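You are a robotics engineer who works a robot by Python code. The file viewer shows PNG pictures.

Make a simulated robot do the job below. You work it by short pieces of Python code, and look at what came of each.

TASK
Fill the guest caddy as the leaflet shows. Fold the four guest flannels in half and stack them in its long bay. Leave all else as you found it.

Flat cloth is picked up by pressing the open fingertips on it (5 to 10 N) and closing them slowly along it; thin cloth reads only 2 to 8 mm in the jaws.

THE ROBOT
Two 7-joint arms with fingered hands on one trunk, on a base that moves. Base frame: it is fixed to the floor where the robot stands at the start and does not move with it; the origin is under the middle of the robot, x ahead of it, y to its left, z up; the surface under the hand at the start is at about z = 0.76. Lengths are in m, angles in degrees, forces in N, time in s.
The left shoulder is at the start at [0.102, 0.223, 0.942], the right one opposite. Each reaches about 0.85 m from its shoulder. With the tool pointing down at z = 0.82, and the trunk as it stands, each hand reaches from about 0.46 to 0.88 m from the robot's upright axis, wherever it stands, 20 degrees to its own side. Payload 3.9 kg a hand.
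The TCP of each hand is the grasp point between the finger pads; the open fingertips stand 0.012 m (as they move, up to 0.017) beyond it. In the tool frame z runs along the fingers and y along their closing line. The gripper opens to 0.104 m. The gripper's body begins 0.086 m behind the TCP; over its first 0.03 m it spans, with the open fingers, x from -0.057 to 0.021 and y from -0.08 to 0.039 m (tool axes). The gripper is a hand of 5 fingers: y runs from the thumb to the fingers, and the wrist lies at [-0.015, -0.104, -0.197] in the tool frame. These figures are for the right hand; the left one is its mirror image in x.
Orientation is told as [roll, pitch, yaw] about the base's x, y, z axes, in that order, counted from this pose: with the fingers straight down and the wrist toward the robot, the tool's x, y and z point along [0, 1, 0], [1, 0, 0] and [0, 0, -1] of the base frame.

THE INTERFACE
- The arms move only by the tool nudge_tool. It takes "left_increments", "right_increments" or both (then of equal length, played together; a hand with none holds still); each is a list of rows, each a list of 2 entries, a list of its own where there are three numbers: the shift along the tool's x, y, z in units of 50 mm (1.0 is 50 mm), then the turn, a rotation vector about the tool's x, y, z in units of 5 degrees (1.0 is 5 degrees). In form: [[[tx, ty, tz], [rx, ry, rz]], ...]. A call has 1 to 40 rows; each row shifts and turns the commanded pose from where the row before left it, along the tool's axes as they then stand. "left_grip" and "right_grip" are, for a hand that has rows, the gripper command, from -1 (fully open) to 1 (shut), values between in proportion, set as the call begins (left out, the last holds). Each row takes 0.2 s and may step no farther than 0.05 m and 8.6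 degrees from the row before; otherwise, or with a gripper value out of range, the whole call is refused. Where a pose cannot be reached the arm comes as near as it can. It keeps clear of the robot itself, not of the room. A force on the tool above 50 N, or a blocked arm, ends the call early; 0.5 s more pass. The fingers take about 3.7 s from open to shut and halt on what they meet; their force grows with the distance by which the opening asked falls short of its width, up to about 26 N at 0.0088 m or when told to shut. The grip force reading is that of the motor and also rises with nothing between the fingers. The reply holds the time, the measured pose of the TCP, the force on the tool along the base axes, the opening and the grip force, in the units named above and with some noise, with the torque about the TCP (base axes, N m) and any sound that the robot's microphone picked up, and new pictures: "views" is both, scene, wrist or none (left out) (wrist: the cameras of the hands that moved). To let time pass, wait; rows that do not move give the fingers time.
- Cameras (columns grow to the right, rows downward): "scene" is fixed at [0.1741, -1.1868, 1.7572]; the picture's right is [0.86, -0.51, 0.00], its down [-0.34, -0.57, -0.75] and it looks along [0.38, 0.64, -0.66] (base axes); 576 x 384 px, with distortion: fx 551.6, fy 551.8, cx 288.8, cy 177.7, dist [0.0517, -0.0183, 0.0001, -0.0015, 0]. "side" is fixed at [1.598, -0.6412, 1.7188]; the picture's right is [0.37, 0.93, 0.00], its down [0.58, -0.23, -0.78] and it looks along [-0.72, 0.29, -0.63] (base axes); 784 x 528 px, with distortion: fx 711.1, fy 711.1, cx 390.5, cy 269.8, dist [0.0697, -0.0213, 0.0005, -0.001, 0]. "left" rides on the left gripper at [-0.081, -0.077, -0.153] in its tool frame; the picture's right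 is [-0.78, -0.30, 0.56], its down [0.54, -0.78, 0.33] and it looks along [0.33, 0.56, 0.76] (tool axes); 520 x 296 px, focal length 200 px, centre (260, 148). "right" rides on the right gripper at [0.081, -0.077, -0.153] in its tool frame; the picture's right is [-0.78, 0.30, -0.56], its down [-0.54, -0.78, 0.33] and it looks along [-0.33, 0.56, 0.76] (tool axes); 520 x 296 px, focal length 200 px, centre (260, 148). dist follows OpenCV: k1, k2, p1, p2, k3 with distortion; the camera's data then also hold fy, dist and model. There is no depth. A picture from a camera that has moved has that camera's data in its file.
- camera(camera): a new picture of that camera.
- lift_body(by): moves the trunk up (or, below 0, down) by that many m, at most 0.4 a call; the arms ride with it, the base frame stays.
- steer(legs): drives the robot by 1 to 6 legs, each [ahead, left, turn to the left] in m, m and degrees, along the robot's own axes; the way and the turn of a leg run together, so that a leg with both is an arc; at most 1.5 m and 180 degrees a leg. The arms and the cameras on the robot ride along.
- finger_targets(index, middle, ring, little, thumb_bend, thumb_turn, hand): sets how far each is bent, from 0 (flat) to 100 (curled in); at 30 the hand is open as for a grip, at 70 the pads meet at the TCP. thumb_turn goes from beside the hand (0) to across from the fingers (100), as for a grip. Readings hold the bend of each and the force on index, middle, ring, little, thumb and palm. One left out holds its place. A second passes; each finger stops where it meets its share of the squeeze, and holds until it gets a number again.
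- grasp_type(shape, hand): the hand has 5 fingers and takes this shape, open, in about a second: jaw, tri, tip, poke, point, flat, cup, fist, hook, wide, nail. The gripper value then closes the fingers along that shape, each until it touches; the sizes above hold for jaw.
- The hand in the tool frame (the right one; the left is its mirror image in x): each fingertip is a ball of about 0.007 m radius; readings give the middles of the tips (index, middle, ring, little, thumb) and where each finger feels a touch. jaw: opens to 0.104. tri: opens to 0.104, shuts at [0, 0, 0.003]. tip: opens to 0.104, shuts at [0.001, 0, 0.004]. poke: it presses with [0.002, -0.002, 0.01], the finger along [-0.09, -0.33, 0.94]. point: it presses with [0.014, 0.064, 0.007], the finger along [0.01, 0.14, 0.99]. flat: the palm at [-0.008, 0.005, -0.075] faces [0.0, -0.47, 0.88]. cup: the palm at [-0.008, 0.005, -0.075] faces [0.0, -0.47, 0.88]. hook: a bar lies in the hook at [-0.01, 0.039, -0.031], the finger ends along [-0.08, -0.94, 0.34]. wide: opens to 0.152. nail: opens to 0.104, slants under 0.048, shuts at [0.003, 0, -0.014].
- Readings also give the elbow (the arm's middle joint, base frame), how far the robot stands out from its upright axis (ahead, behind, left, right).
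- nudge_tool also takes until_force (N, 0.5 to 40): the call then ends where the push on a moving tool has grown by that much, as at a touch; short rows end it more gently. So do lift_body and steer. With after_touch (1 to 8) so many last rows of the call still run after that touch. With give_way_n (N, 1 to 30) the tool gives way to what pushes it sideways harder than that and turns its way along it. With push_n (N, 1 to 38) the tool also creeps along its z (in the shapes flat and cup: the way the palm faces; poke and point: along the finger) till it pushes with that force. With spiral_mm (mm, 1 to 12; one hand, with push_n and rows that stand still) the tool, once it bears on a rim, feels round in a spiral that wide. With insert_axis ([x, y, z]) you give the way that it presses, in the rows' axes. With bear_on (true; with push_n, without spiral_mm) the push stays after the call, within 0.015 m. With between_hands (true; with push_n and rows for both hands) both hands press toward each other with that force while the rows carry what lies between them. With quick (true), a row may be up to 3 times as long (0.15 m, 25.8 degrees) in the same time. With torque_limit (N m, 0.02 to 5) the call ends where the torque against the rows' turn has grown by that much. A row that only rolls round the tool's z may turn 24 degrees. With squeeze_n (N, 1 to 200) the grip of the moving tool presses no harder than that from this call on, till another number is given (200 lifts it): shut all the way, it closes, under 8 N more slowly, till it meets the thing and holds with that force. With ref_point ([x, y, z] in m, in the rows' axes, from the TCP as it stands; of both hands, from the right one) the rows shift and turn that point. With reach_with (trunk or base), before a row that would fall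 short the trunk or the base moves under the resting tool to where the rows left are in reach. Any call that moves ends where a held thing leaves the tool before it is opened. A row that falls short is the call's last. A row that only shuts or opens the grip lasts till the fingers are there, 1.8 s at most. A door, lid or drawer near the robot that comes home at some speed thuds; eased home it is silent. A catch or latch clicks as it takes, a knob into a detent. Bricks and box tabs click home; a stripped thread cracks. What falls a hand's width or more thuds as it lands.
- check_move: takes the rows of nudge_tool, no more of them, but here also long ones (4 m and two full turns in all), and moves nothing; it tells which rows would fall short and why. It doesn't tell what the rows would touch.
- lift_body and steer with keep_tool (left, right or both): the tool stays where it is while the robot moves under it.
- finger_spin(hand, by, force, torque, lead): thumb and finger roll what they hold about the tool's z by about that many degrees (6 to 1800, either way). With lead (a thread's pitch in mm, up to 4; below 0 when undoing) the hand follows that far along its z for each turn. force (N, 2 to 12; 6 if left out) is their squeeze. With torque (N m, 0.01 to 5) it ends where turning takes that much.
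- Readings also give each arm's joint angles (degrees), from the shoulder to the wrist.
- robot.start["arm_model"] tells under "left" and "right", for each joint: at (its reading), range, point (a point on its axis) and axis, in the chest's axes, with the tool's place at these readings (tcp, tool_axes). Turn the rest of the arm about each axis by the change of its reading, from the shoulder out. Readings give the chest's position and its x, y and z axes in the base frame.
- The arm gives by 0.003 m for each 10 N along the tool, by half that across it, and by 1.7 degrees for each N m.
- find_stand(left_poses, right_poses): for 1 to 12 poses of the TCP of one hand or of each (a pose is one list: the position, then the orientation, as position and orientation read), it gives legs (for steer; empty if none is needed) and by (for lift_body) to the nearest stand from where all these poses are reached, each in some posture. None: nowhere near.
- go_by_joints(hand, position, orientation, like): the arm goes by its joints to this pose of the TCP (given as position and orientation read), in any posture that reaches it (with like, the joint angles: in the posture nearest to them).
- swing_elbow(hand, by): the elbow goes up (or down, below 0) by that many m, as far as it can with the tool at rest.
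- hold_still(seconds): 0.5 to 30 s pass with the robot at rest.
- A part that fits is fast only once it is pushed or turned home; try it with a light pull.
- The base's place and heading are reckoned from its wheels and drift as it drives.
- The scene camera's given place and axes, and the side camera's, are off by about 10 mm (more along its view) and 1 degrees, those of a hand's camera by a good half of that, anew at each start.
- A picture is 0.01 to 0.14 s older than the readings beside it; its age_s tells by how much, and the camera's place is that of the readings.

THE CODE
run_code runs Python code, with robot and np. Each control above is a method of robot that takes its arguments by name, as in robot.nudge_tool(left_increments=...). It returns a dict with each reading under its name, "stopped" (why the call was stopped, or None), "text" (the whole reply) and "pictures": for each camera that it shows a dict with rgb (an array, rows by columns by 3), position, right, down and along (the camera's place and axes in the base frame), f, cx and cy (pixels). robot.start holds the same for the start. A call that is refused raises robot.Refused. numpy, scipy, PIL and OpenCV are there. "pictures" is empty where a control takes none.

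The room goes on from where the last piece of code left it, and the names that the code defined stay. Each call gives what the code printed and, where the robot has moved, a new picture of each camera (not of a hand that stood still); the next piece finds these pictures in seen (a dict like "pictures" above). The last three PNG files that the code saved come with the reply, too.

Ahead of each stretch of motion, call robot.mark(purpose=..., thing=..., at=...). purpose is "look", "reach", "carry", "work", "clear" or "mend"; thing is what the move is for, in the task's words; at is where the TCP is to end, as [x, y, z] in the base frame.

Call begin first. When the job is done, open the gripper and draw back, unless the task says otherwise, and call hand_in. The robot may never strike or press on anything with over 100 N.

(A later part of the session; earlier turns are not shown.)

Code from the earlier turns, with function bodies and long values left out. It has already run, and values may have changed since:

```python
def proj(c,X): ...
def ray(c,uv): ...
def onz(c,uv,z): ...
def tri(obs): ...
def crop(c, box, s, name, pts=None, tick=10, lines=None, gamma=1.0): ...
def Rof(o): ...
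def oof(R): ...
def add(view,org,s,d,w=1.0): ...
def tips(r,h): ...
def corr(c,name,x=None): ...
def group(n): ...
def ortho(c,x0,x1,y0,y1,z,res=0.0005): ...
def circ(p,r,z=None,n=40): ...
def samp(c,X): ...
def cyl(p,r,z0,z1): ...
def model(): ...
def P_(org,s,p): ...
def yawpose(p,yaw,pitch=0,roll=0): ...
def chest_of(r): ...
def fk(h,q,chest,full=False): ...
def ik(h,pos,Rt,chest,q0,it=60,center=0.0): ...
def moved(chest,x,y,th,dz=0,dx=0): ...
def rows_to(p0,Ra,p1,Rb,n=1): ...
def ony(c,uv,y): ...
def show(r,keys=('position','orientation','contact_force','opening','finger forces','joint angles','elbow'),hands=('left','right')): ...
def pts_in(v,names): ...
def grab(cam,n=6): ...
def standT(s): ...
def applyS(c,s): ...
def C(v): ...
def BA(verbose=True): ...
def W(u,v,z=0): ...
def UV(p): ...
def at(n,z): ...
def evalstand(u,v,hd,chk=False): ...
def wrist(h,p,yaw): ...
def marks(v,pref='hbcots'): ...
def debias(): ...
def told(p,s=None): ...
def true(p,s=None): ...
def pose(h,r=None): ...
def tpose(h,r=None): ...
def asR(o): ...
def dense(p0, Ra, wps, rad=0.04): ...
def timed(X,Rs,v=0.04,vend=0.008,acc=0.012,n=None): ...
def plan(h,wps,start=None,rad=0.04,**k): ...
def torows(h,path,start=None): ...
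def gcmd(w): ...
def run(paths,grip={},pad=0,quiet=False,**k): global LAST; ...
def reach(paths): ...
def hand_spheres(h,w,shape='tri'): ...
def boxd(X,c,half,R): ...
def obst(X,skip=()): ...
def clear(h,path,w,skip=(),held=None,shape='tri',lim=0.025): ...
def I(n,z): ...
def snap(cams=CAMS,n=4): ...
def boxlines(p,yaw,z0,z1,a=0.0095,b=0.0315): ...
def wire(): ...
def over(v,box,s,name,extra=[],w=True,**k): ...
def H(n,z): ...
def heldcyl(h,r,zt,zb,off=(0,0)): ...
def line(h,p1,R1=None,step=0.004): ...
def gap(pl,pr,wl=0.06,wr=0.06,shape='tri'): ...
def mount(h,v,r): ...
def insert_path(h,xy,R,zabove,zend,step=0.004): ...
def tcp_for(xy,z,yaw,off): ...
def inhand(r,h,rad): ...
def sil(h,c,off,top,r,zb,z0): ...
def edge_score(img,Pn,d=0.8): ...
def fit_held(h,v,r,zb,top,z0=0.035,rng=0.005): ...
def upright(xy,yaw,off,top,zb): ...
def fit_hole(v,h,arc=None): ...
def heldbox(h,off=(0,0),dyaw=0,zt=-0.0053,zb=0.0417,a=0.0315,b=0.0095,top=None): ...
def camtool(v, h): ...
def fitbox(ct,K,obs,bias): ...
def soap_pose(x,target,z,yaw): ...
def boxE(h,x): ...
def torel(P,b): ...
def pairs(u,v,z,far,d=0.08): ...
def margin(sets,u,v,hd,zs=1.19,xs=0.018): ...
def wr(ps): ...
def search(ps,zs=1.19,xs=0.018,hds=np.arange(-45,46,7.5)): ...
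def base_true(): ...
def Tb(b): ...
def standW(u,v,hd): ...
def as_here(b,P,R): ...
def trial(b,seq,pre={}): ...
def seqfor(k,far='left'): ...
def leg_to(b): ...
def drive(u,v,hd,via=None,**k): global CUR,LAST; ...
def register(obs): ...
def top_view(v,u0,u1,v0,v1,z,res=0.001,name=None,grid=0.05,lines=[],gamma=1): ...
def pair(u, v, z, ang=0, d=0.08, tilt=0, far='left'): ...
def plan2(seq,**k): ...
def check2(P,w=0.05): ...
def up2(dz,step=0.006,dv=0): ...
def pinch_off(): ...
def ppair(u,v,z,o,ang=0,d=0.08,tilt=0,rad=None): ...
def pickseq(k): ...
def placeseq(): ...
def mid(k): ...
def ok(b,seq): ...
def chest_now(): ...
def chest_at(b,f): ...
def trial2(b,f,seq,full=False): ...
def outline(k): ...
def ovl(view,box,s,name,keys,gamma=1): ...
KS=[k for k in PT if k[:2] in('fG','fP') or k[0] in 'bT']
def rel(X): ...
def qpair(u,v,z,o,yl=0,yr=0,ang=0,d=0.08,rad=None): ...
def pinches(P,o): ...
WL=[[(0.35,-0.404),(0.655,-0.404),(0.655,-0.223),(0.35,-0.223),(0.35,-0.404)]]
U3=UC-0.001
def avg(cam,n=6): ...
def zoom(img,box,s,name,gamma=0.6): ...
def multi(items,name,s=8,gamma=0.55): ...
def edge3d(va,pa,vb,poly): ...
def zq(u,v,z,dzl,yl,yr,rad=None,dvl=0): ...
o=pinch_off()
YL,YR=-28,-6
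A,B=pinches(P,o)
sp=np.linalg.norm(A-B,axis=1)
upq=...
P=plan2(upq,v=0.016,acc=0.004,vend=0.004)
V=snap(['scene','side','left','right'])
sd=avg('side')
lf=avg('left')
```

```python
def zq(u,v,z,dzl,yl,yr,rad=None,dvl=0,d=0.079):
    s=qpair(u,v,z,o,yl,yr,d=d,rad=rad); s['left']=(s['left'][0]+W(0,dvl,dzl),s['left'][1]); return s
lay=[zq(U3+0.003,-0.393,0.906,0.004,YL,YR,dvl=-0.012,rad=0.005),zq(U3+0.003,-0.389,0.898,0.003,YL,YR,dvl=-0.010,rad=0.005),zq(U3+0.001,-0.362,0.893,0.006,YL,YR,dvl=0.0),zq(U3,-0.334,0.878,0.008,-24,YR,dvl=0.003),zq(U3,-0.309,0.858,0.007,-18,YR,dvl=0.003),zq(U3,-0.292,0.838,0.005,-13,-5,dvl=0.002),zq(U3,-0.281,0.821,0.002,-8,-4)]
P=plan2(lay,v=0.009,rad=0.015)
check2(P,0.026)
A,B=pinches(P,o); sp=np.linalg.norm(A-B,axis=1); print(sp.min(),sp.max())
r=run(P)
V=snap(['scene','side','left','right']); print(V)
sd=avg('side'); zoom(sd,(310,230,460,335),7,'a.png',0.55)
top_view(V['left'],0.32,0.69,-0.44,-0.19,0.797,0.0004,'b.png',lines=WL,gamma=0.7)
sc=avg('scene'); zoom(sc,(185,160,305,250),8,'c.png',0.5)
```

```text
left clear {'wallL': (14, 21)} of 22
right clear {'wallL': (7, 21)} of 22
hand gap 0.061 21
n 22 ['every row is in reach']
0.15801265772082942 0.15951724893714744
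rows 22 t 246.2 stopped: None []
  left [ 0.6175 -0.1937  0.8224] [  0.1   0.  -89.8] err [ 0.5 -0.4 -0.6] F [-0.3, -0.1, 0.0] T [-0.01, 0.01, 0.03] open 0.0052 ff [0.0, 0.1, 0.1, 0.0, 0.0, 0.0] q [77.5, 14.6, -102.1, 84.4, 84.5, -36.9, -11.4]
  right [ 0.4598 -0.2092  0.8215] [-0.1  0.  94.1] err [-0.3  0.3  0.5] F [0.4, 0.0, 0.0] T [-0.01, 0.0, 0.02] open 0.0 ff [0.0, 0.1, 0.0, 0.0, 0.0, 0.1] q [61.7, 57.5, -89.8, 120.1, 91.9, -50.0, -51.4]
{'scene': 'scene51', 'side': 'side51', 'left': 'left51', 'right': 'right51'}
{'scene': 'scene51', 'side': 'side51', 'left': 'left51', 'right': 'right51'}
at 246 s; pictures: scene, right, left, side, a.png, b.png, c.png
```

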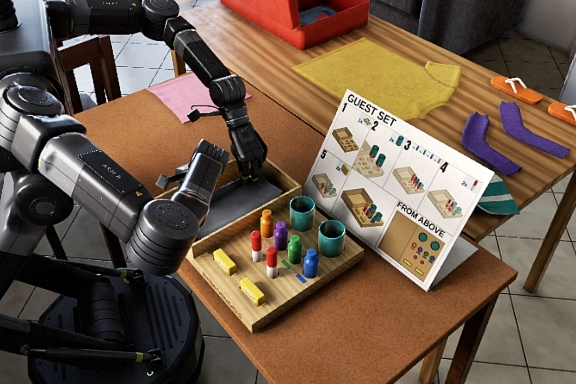

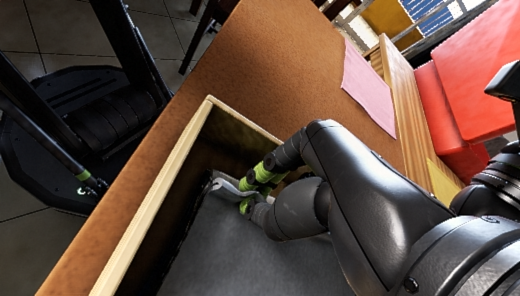

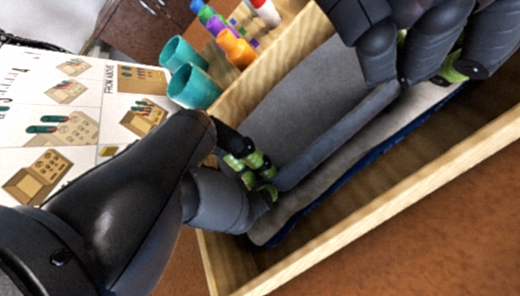

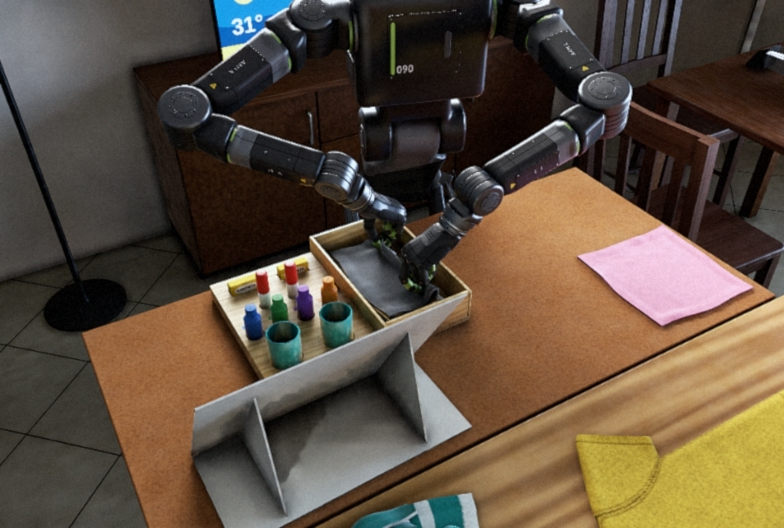

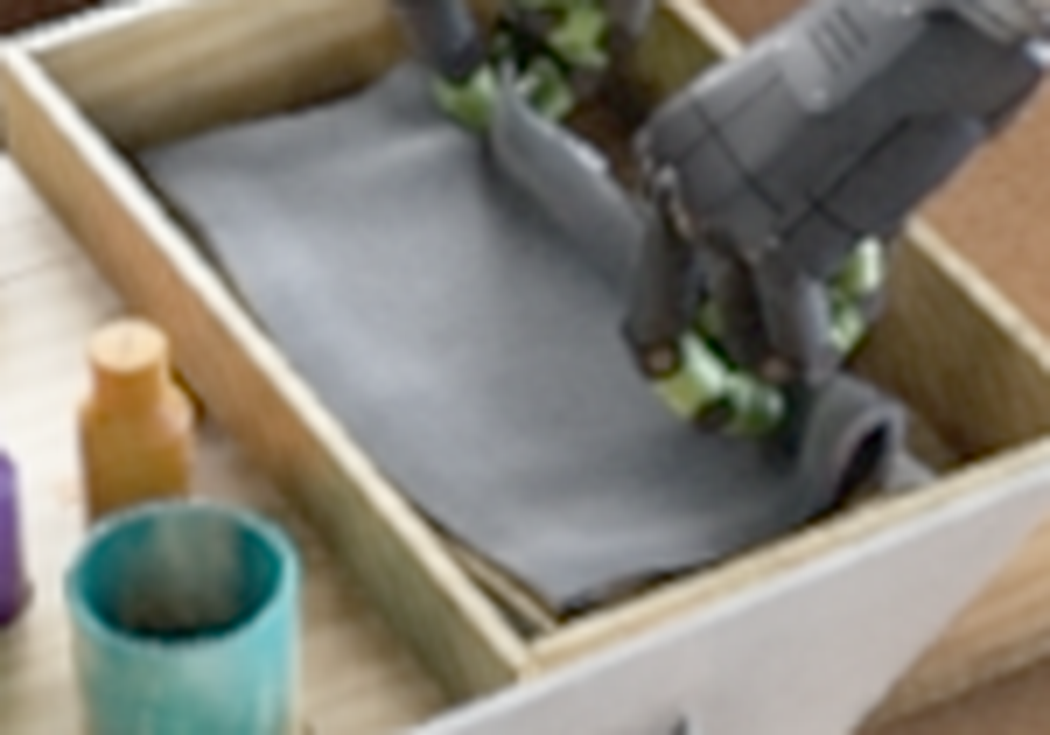

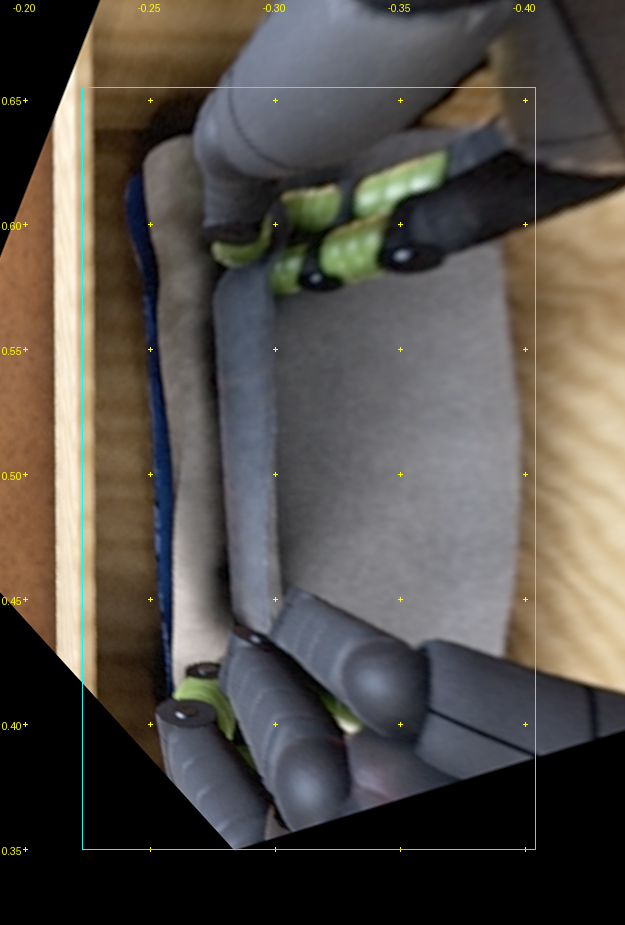

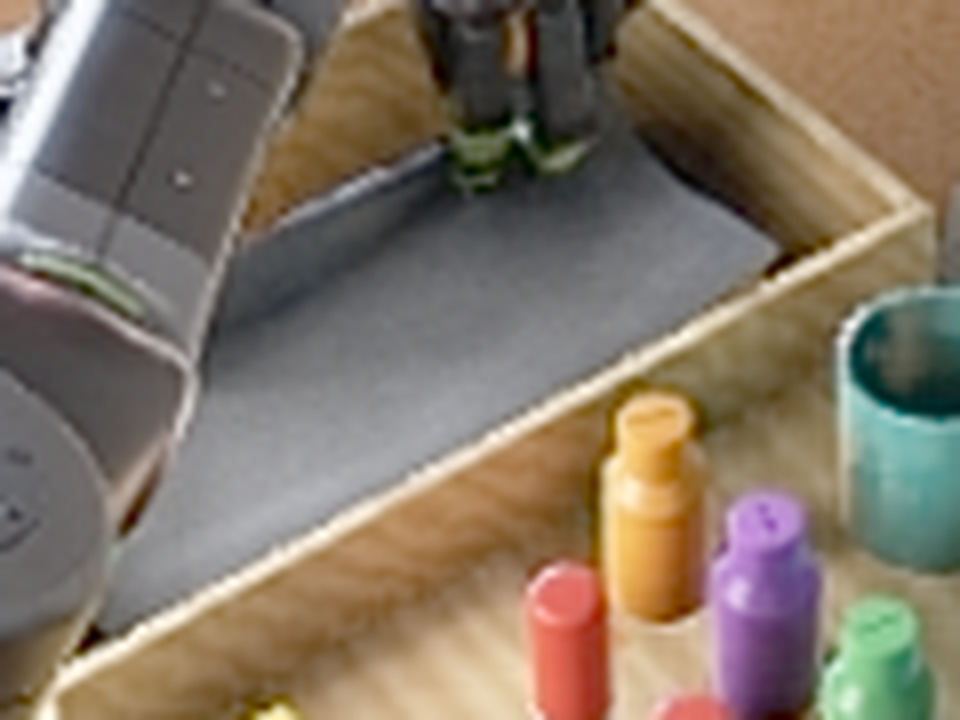

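```python
robot.mark(purpose="clear",thing="grey flannel",at=[float(x) for x in W(U3,-0.275,0.91)])
r=run({'left':[],'right':[]},grip={'left':0.028,'right':0.026},pad=5)
P=plan2([zq(U3,-0.281,0.85,0.002,-8,-4),zq(U3,-0.276,0.91,0,-5,-2,d=0.08)],v=0.02,acc=0.005,rad=0.02)
check2(P,0.027)
r=run(P)
V=snap(['scene','side','left','right']); print(V)
top_view(V['left'],0.32,0.69,-0.44,-0.19,0.80,0.0004,'a.png',lines=WL,gamma=0.8)
top_view(V['right'],0.32,0.69,-0.44,-0.19,0.80,0.0004,'b.png',lines=WL,gamma=0.6)
crop(C(V['side']),(290,190,490,350),5,'c.png',gamma=0.6)
```

```text
rows 5 t 247.9 stopped: None []
  left [ 0.6176 -0.1938  0.8227] [  0.1   0.1 -89.8] err None F [0.0, 0.1, 0.1] T [-0.01, 0.0, 0.02] open 0.0272 ff [0.0, 0.0, 0.0, 0.0, 0.0, 0.0] q [77.6, 14.5, -102.1, 84.3, 84.5, -36.9, -11.4]
  right [ 0.4596 -0.2095  0.8218] [-0.1  0.  94.1] err None F [0.1, 0.0, 0.0] T [0.0, 0.03, 0.03] open 0.0272 ff [0.0, 0.0, 0.0, 0.0, 0.0, 0.0] q [61.7, 57.5, -89.7, 120.2, 91.9, -50.0, -51.4]
left clear {'wallL': (19, 0)} of 7
right clear {'wallL': (13, 0)} of 7
hand gap 0.056 6
n 7 ['every row is in reach']
rows 7 t 249.8 stopped: None []
  left [ 0.6174 -0.1874  0.9095] [ -0.1  -0.1 -86.9] err [ 0.2  0.8 -0.5] F [0.0, 0.1, -0.4] T [-0.04, 0.01, 0.02] open 0.0272 ff [0.1, 0.0, 0.0, 0.0, 0.0, 0.1] q [86.5, 18.2, -98.4, 93.2, 85.9, -43.1, -2.1]
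  right [ 0.4582 -0.2053  0.9094] [-0.1  0.  96.6] err [ 0.1 -0.6 -0.6] F [0.0, 0.1, 0.4] T [-0.03, 0.0, 0.01] open 0.0272 ff [0.1, 0.1, 0.0, 0.1, 0.0, 0.0] q [71.8, 59.4, -84.8, 127.1, 100.7, -58.8, -46.7]
{'scene': 'scene52', 'side': 'side52', 'left': 'left52', 'right': 'right52'}
{'scene': 'scene52', 'side': 'side52', 'left': 'left52', 'right': 'right52'}
at 250 s; pictures: scene, right, left, side, a.png, b.png, c.png
```

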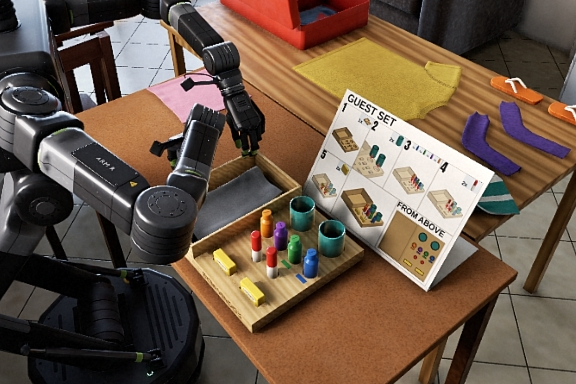

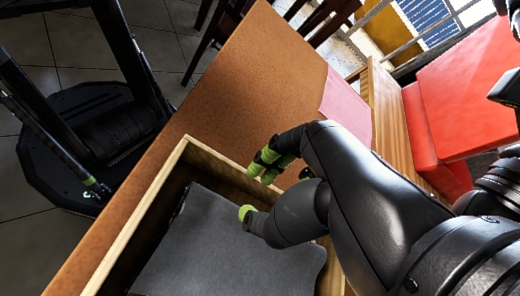

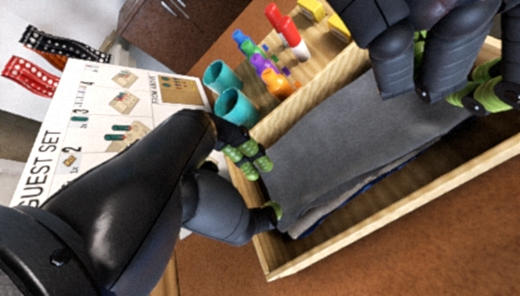

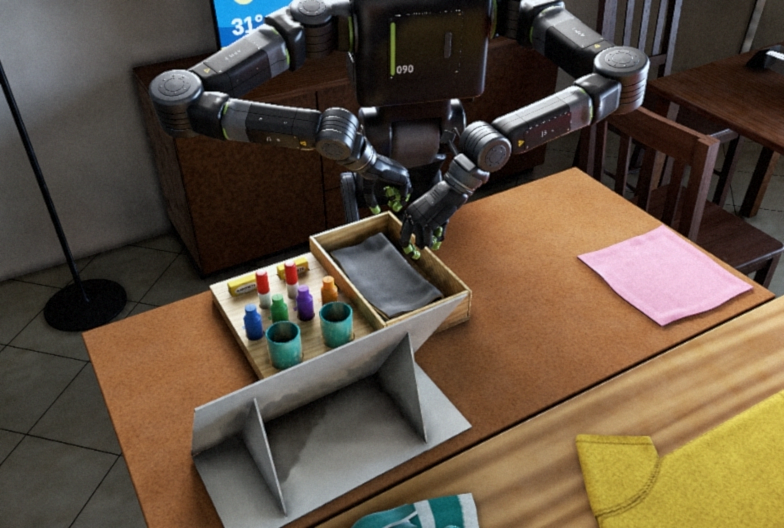

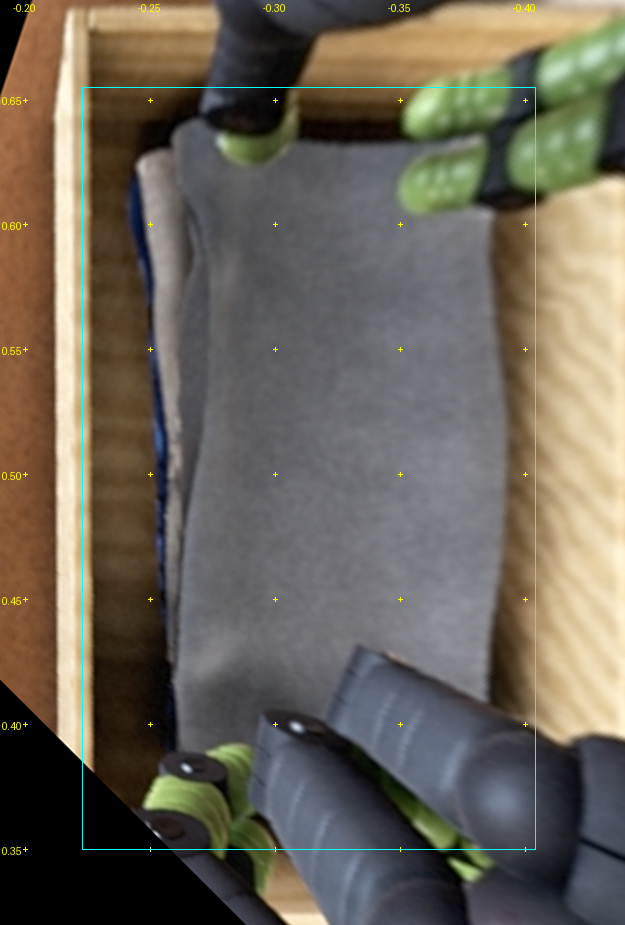

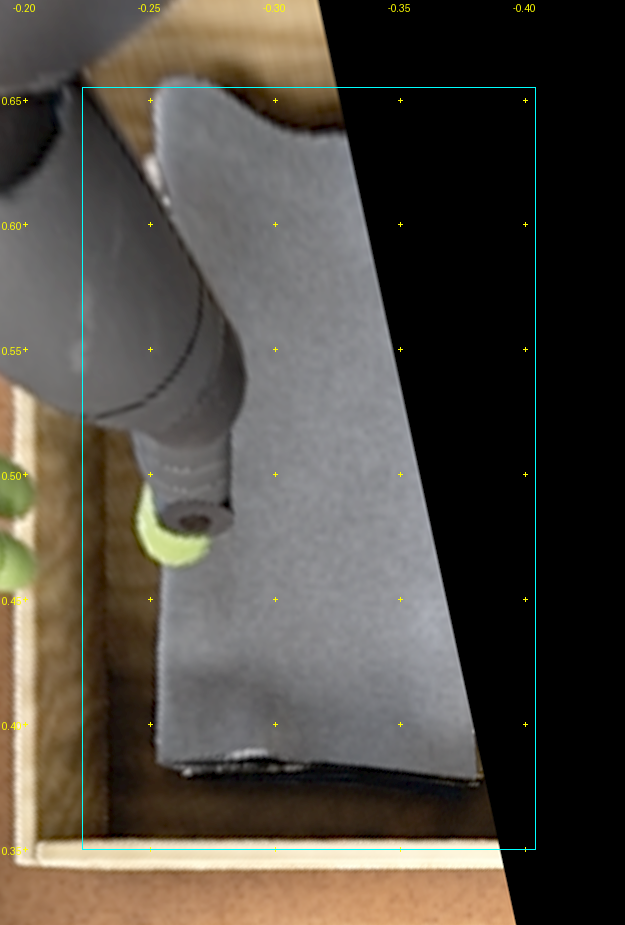

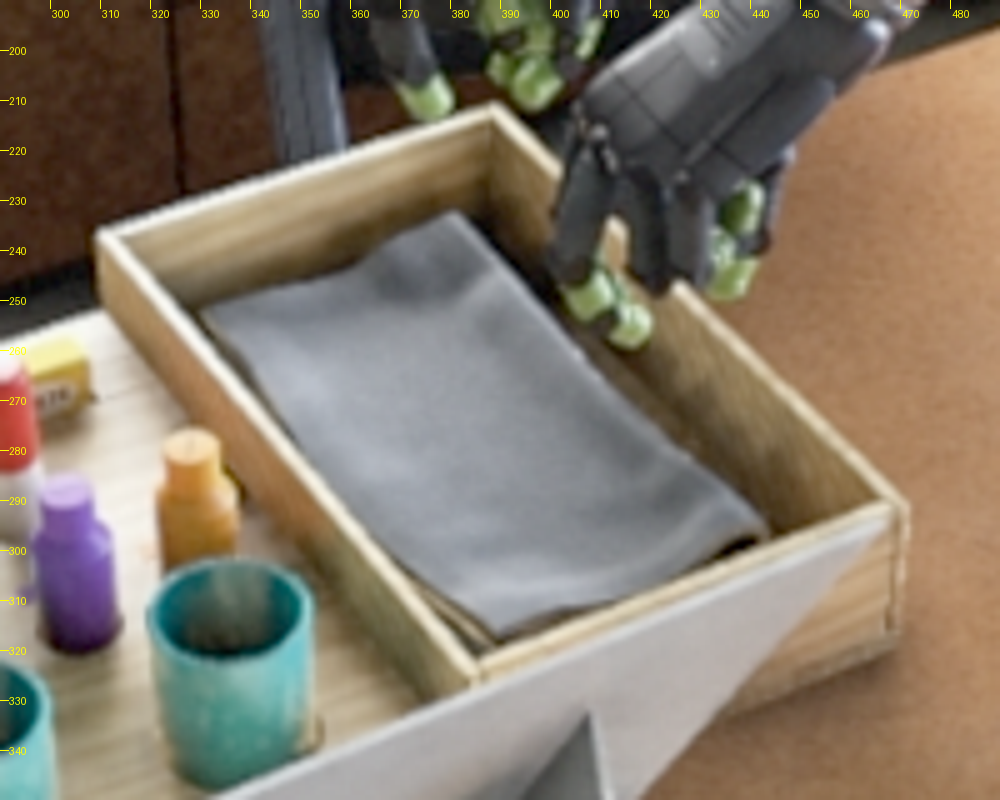

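```python
crop(C('scene52'),(0,80,220,384),3.5,'a.png',gamma=0.5)
crop(C('side47'),(300,60,520,260),4.5,'b.png',gamma=0.5)
a=robot.start['pictures']['scene']['rgb']; zoom(a,(0,80,220,384),3.5,'c.png',0.5)
pa,Ra=chest_now(); print(UV(pa),Ra)
```

```text
[ 0.1755 -0.055   1.192 ] [[ 0.9854  0.1681  0.028 ]
 [-0.168   0.9858 -0.006 ]
 [-0.0287  0.0012  0.9996]]
at 250 s; pictures: a.png, b.png, c.png
```

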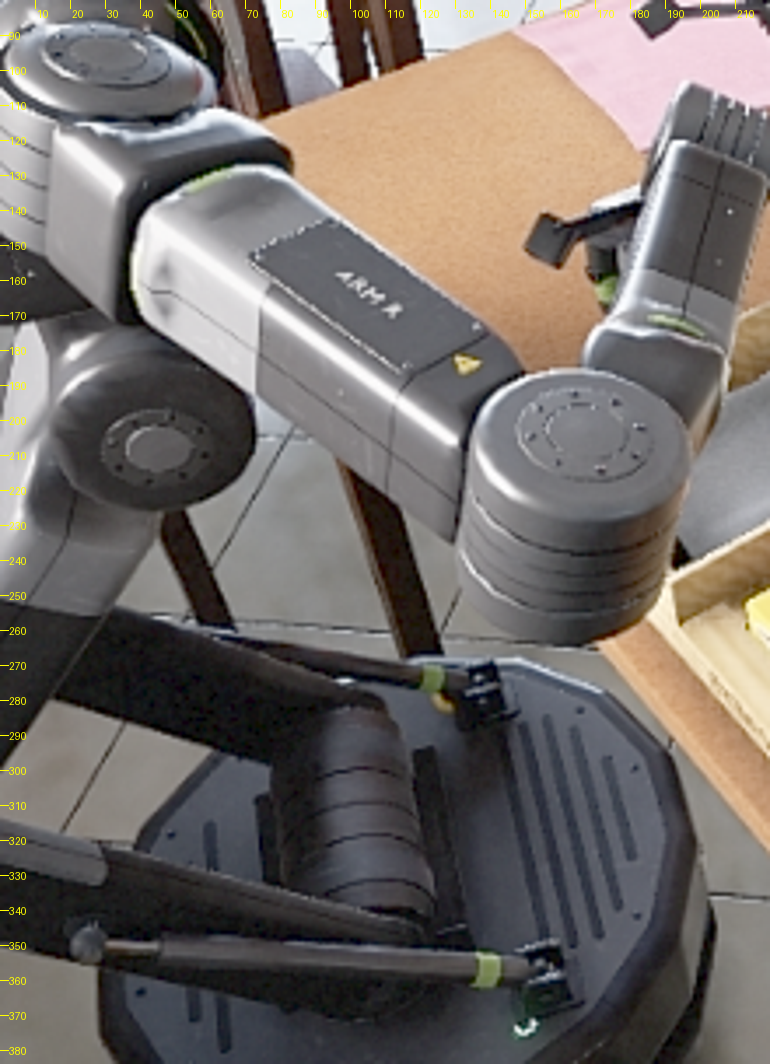

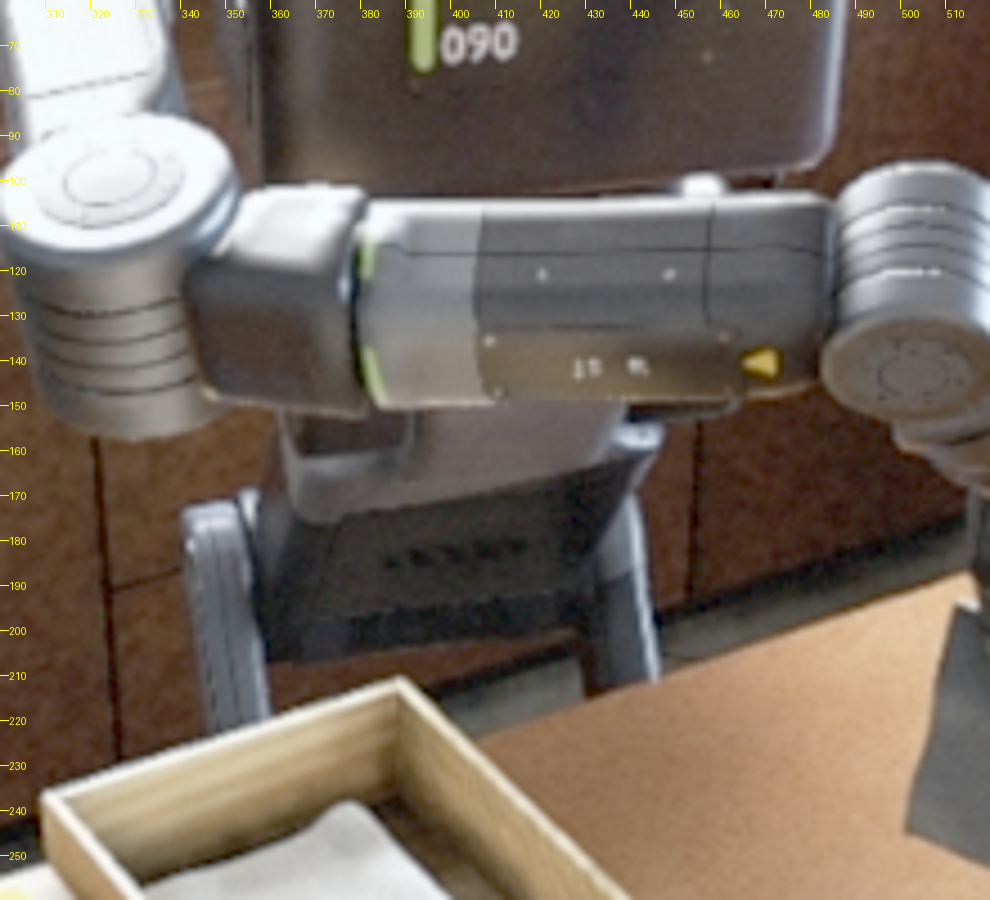

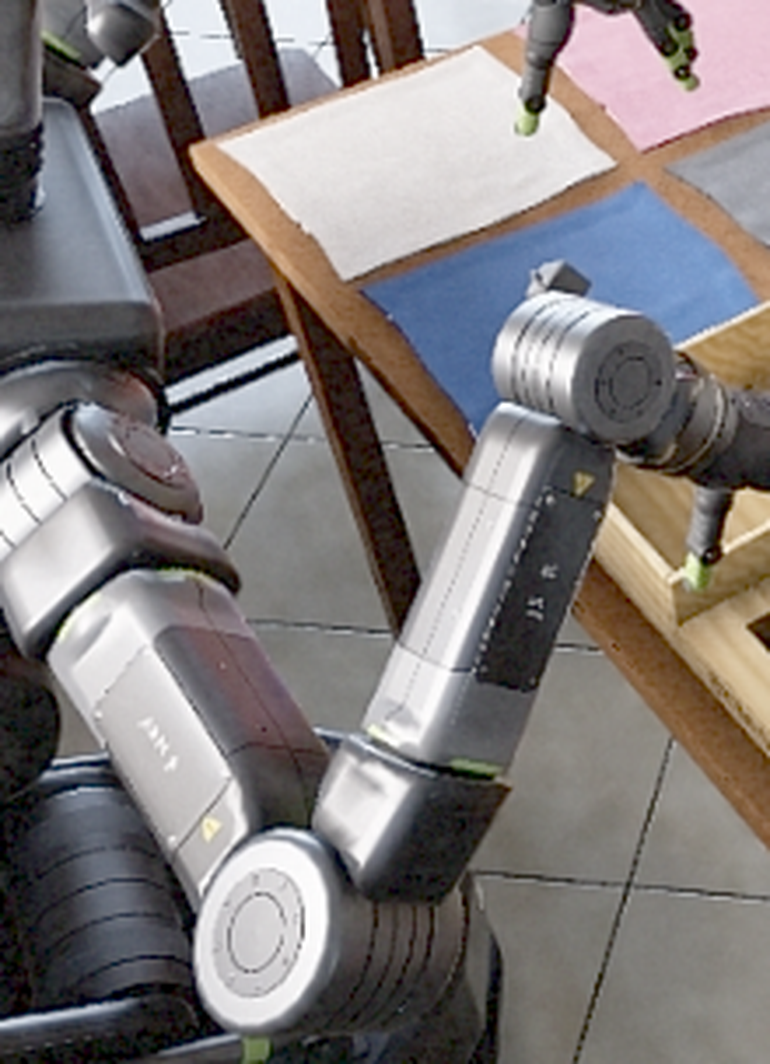

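```python
def onplane(c,uv,p0,n):
    v=ray(c,np.array(uv,float)); return c['position']+v*((p0-c['position'])@n)/(v@n)
for y in(-0.10,-0.12):
    X=onplane(C('scene52'),(46,207),pa+Ra[:,1]*y,Ra[:,1]); print('hip',np.round((X-pa)@Ra,3))
for x in(0.08,0.11,0.14):
    print('chest',x,[np.round((onplane(C('side52'),p,pa+Ra[:,0]*x,Ra[:,0])-pa)@Ra,3) for p in[(360,105),(483,96)]])
for f in(0.5,0.6):
  for b in [(0.20,-0.03,1),(0.21,-0.03,1),(0.20,-0.02,-2),(0.21,-0.04,2)]:
    print(f,b,trial2(b,f,[pair(0.66,0.0,0.90)]+pickseq('P')))
```

```text
hip [-0.003 -0.1   -0.303]
hip [ 0.    -0.12  -0.286]
chest 0.08 [array([ 0.08 , -0.138, -0.159]), array([ 0.08 ,  0.143, -0.167])]
chest 0.11 [array([ 0.11 , -0.143, -0.144]), array([ 0.11 ,  0.132, -0.152])]
chest 0.14 [array([ 0.14 , -0.148, -0.128]), array([ 0.14 ,  0.121, -0.136])]
0.5 (0.2, -0.03, 1) OK
0.5 (0.21, -0.03, 1) OK
0.5 (0.2, -0.02, -2) OK
0.5 (0.21, -0.04, 2) OK
0.6 (0.2, -0.03, 1) OK
0.6 (0.21, -0.03, 1) OK
0.6 (0.2, -0.02, -2) OK
0.6 (0.21, -0.04, 2) OK
at 250 s; pictures: scene, side
```

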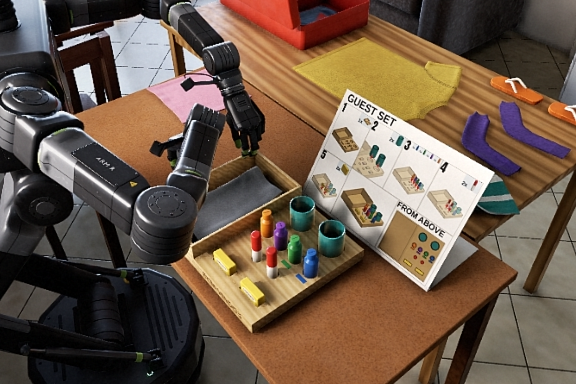

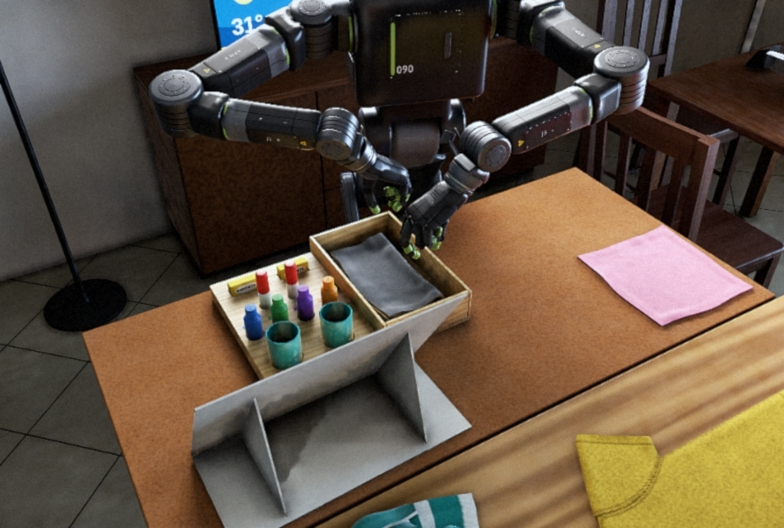

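```python
robot.mark(purpose="reach",thing="pink flannel",at=[float(x) for x in W(0.749,0.219,0.774)])
r=drive(0.205,-0.03,1)
if r['stopped'] is None:
    r=robot.lift_body(by=-0.13,keep_tool='both'); LAST=r
    print(r['stopped'],r['chest position'],r['chest axes'],r['robot x, y, heading'],r['left_elbow'],r['right_elbow'])
    print([UV(tpose(h)[0]) for h in('left','right')])
V=snap(['scene','side','left','right']); print(V)
```

```text
leg [ 0.003  0.033 19.131]
stopped None base [ 0.2005 -0.0314] 0.8686241126439747
left [ 0.6398 -0.1064  0.9102] [ -0.1  -0.2 -76.3] 0.0272 [0.0, 0.1, 0.0, 0.1, 0.0, 0.1]
right [ 0.4871 -0.153   0.9095] [ -0.   -0.1 107.3] 0.0272 [0.0, 0.1, 0.1, 0.0, 0.1, 0.0]
None [0.2217, 0.0007, 1.0594] [[0.9734, 0.1595, -0.1646], [-0.1616, 0.9869, 0.0011], [0.1626, 0.0255, 0.9864]] [0.1999, -0.0044, 9.2] [0.514, 0.374, 1.092] [0.508, -0.461, 1.041]
[array([ 0.6399, -0.1057,  0.9104]), array([ 0.4875, -0.1527,  0.9101])]
{'scene': 'scene53', 'side': 'side53', 'left': 'left53', 'right': 'right53'}
{'scene': 'scene53', 'side': 'side53', 'left': 'left53', 'right': 'right53'}
at 254 s; pictures: scene, right, left, side
```

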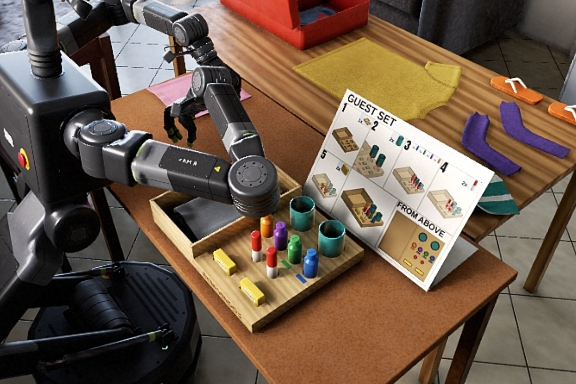

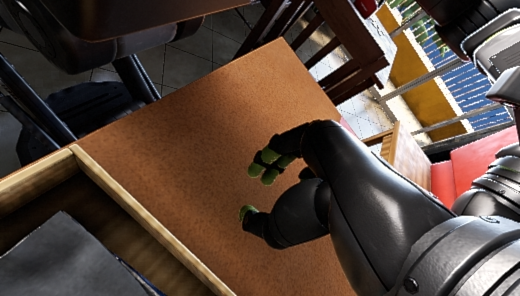

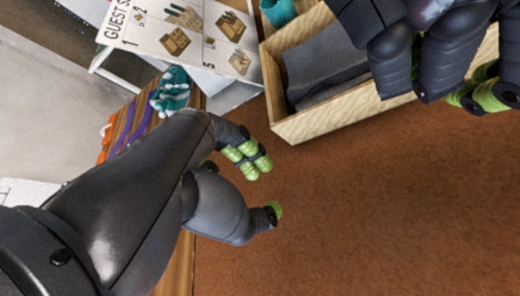

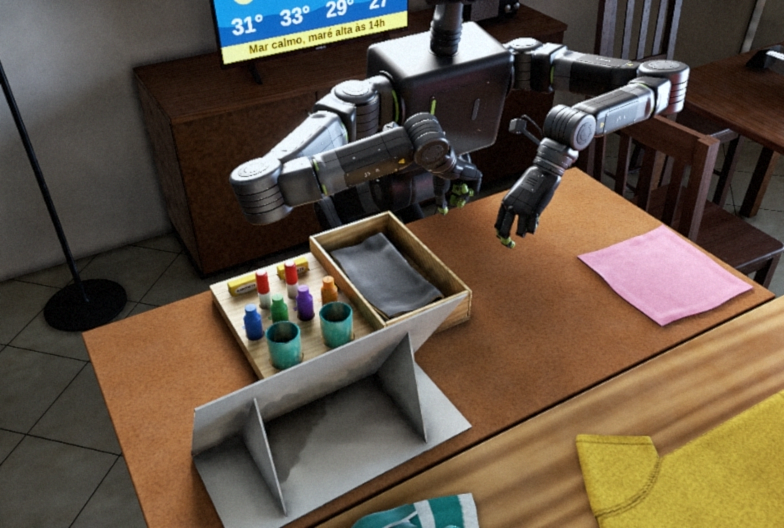

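```python
ovl('left53',(220,0,460,200),4,'a.png',KS)
ovl('right53',(40,10,360,220),4,'b.png',KS)
u,v,a=0.749,0.219,-3.2
P=plan2([pair(u-0.03,0.06,0.885,a+3),pair(u,v,0.845,a),pair(u,v,0.780,a)],rad=0.06)
check2(P)
print(robot.check_move(**{h+'_increments':torows(h,P[h]+[s[h] for s in [pair(u,v,0.768,a),pair(u,v,0.965,a)]]) for h in P})['text'][:400])
```

```text
left clear {} of 16
right clear {} of 16
hand gap 0.05 13
n 16 ['every row is in reach']
every row is in reach
left fingertips at the last pose, as now bent (base frame): [[0.779, 0.308, 0.96], [0.797, 0.31, 0.96], [0.81, 0.339, 1.019], [0.822, 0.341, 1.026], [0.784, 0.352, 0.961]]
right fingertips at the last pose, as now bent (base frame): [[0.615, 0.335, 0.96], [0.633, 0.337, 0.96], [0.652, 0.311, 1.019], [0.663, 0.311, 1.026], [0.628, 0.295, 0.961]]
at 254 s; pictures: scene, side, a.png, b.png
```

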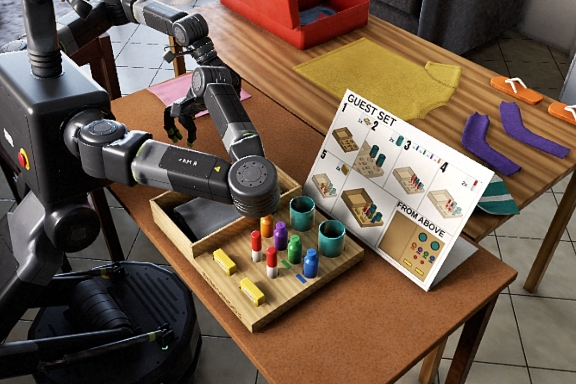

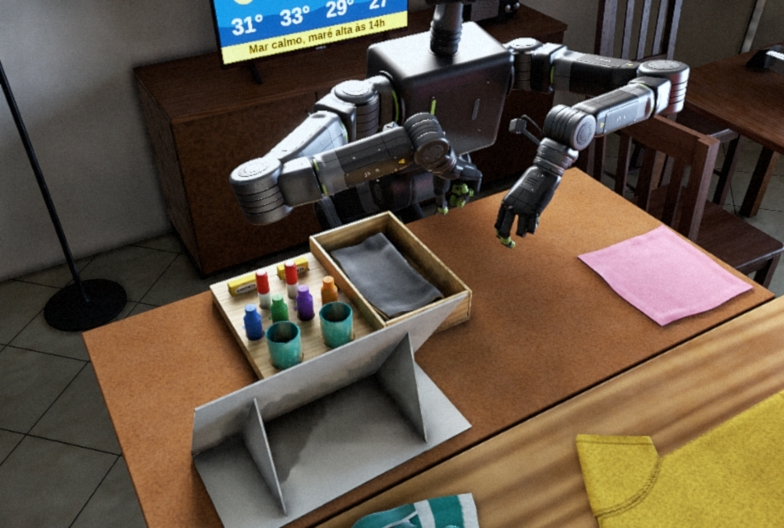

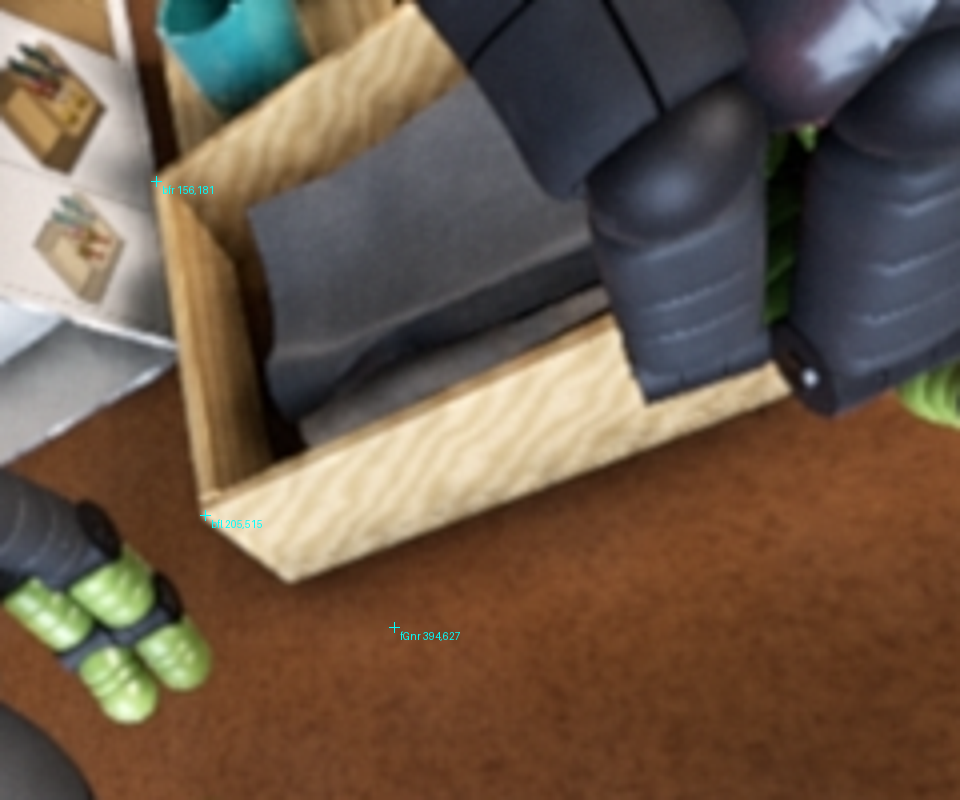

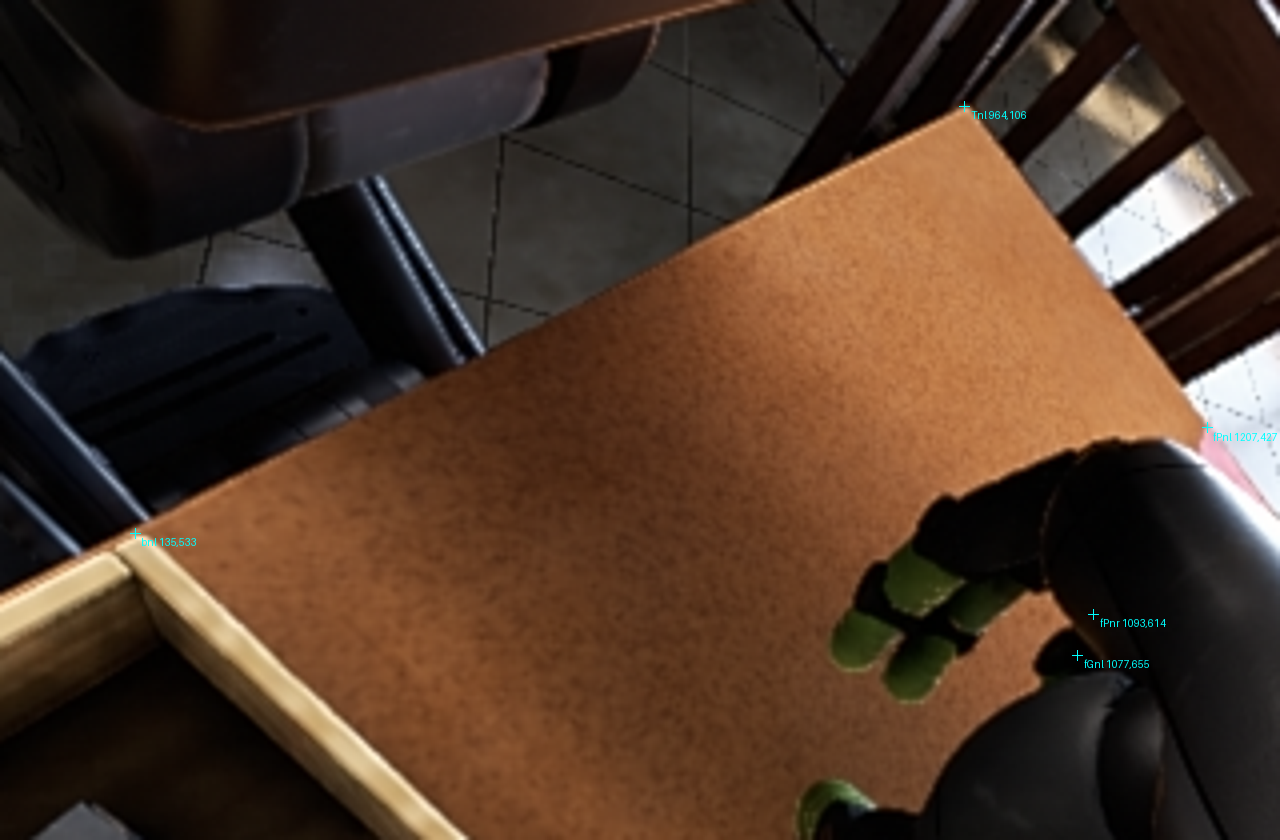

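```python
register([('left53',(220,0),4,{'bfr':(156,179),'bfl':(202,511)}),('right53',(40,10),4,{'bnl':(138,537),'Tnl':(965,107),'fPnl':(1205,428)})])
P=plan2([pair(u-0.03,0.06,0.885,a+3),pair(u,v,0.845,a),pair(u,v,0.780,a)],rad=0.06)
t=robot.check_move(**{h+'_increments':torows(h,P[h]) for h in P})['text']
if 'every row is in reach' in t:
    r=run(P,grip={'left':0.052,'right':0.052})
    print(UV(true(LAST['left_elbow'])))
    V=snap(['scene','side','left','right']); print(V)
    top_view(V['left'],0.58,0.92,0.05,0.39,0.765,0.0006,'a.png',lines=[outline('P')])
    top_view(V['right'],0.58,0.92,0.05,0.39,0.765,0.0006,'b.png',lines=[outline('P')])
```

```text
stand change [-0.5   0.56  0.08] rms 0.4558607718742888
rows 16 t 258.6 stopped: None []
  left [0.7893 0.332  0.7789] [ -0.1   0.1 -85. ] err [ 0.1  0.1 -1.1] F [0.0, 0.6, -0.2] T [-0.09, 0.0, 0.03] open 0.0512 ff [0.0, 0.1, 0.1, 0.1, 0.0, 0.0] q [87.8, 28.2, -75.8, 38.3, 113.8, -84.9, -87.8]
  right [0.6303 0.3185 0.7788] [-0.3  0.1 95.3] err [ 0.4  0.8 -1.2] F [0.0, 0.3, -0.1] T [-0.03, 0.02, 0.02] open 0.0508 ff [0.0, 0.0, 0.1, 0.1, 0.0, 0.1] q [87.5, -10.0, -87.4, 63.4, 86.7, -52.9, -16.1]
[0.5452 0.3385 0.998 ]
{'scene': 'scene54', 'side': 'side54', 'left': 'left54', 'right': 'right54'}
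{'scene': 'scene54', 'side': 'side54', 'left': 'left54', 'right': 'right54'}
at 259 s; pictures: scene, right, left, side, a.png, b.png
```

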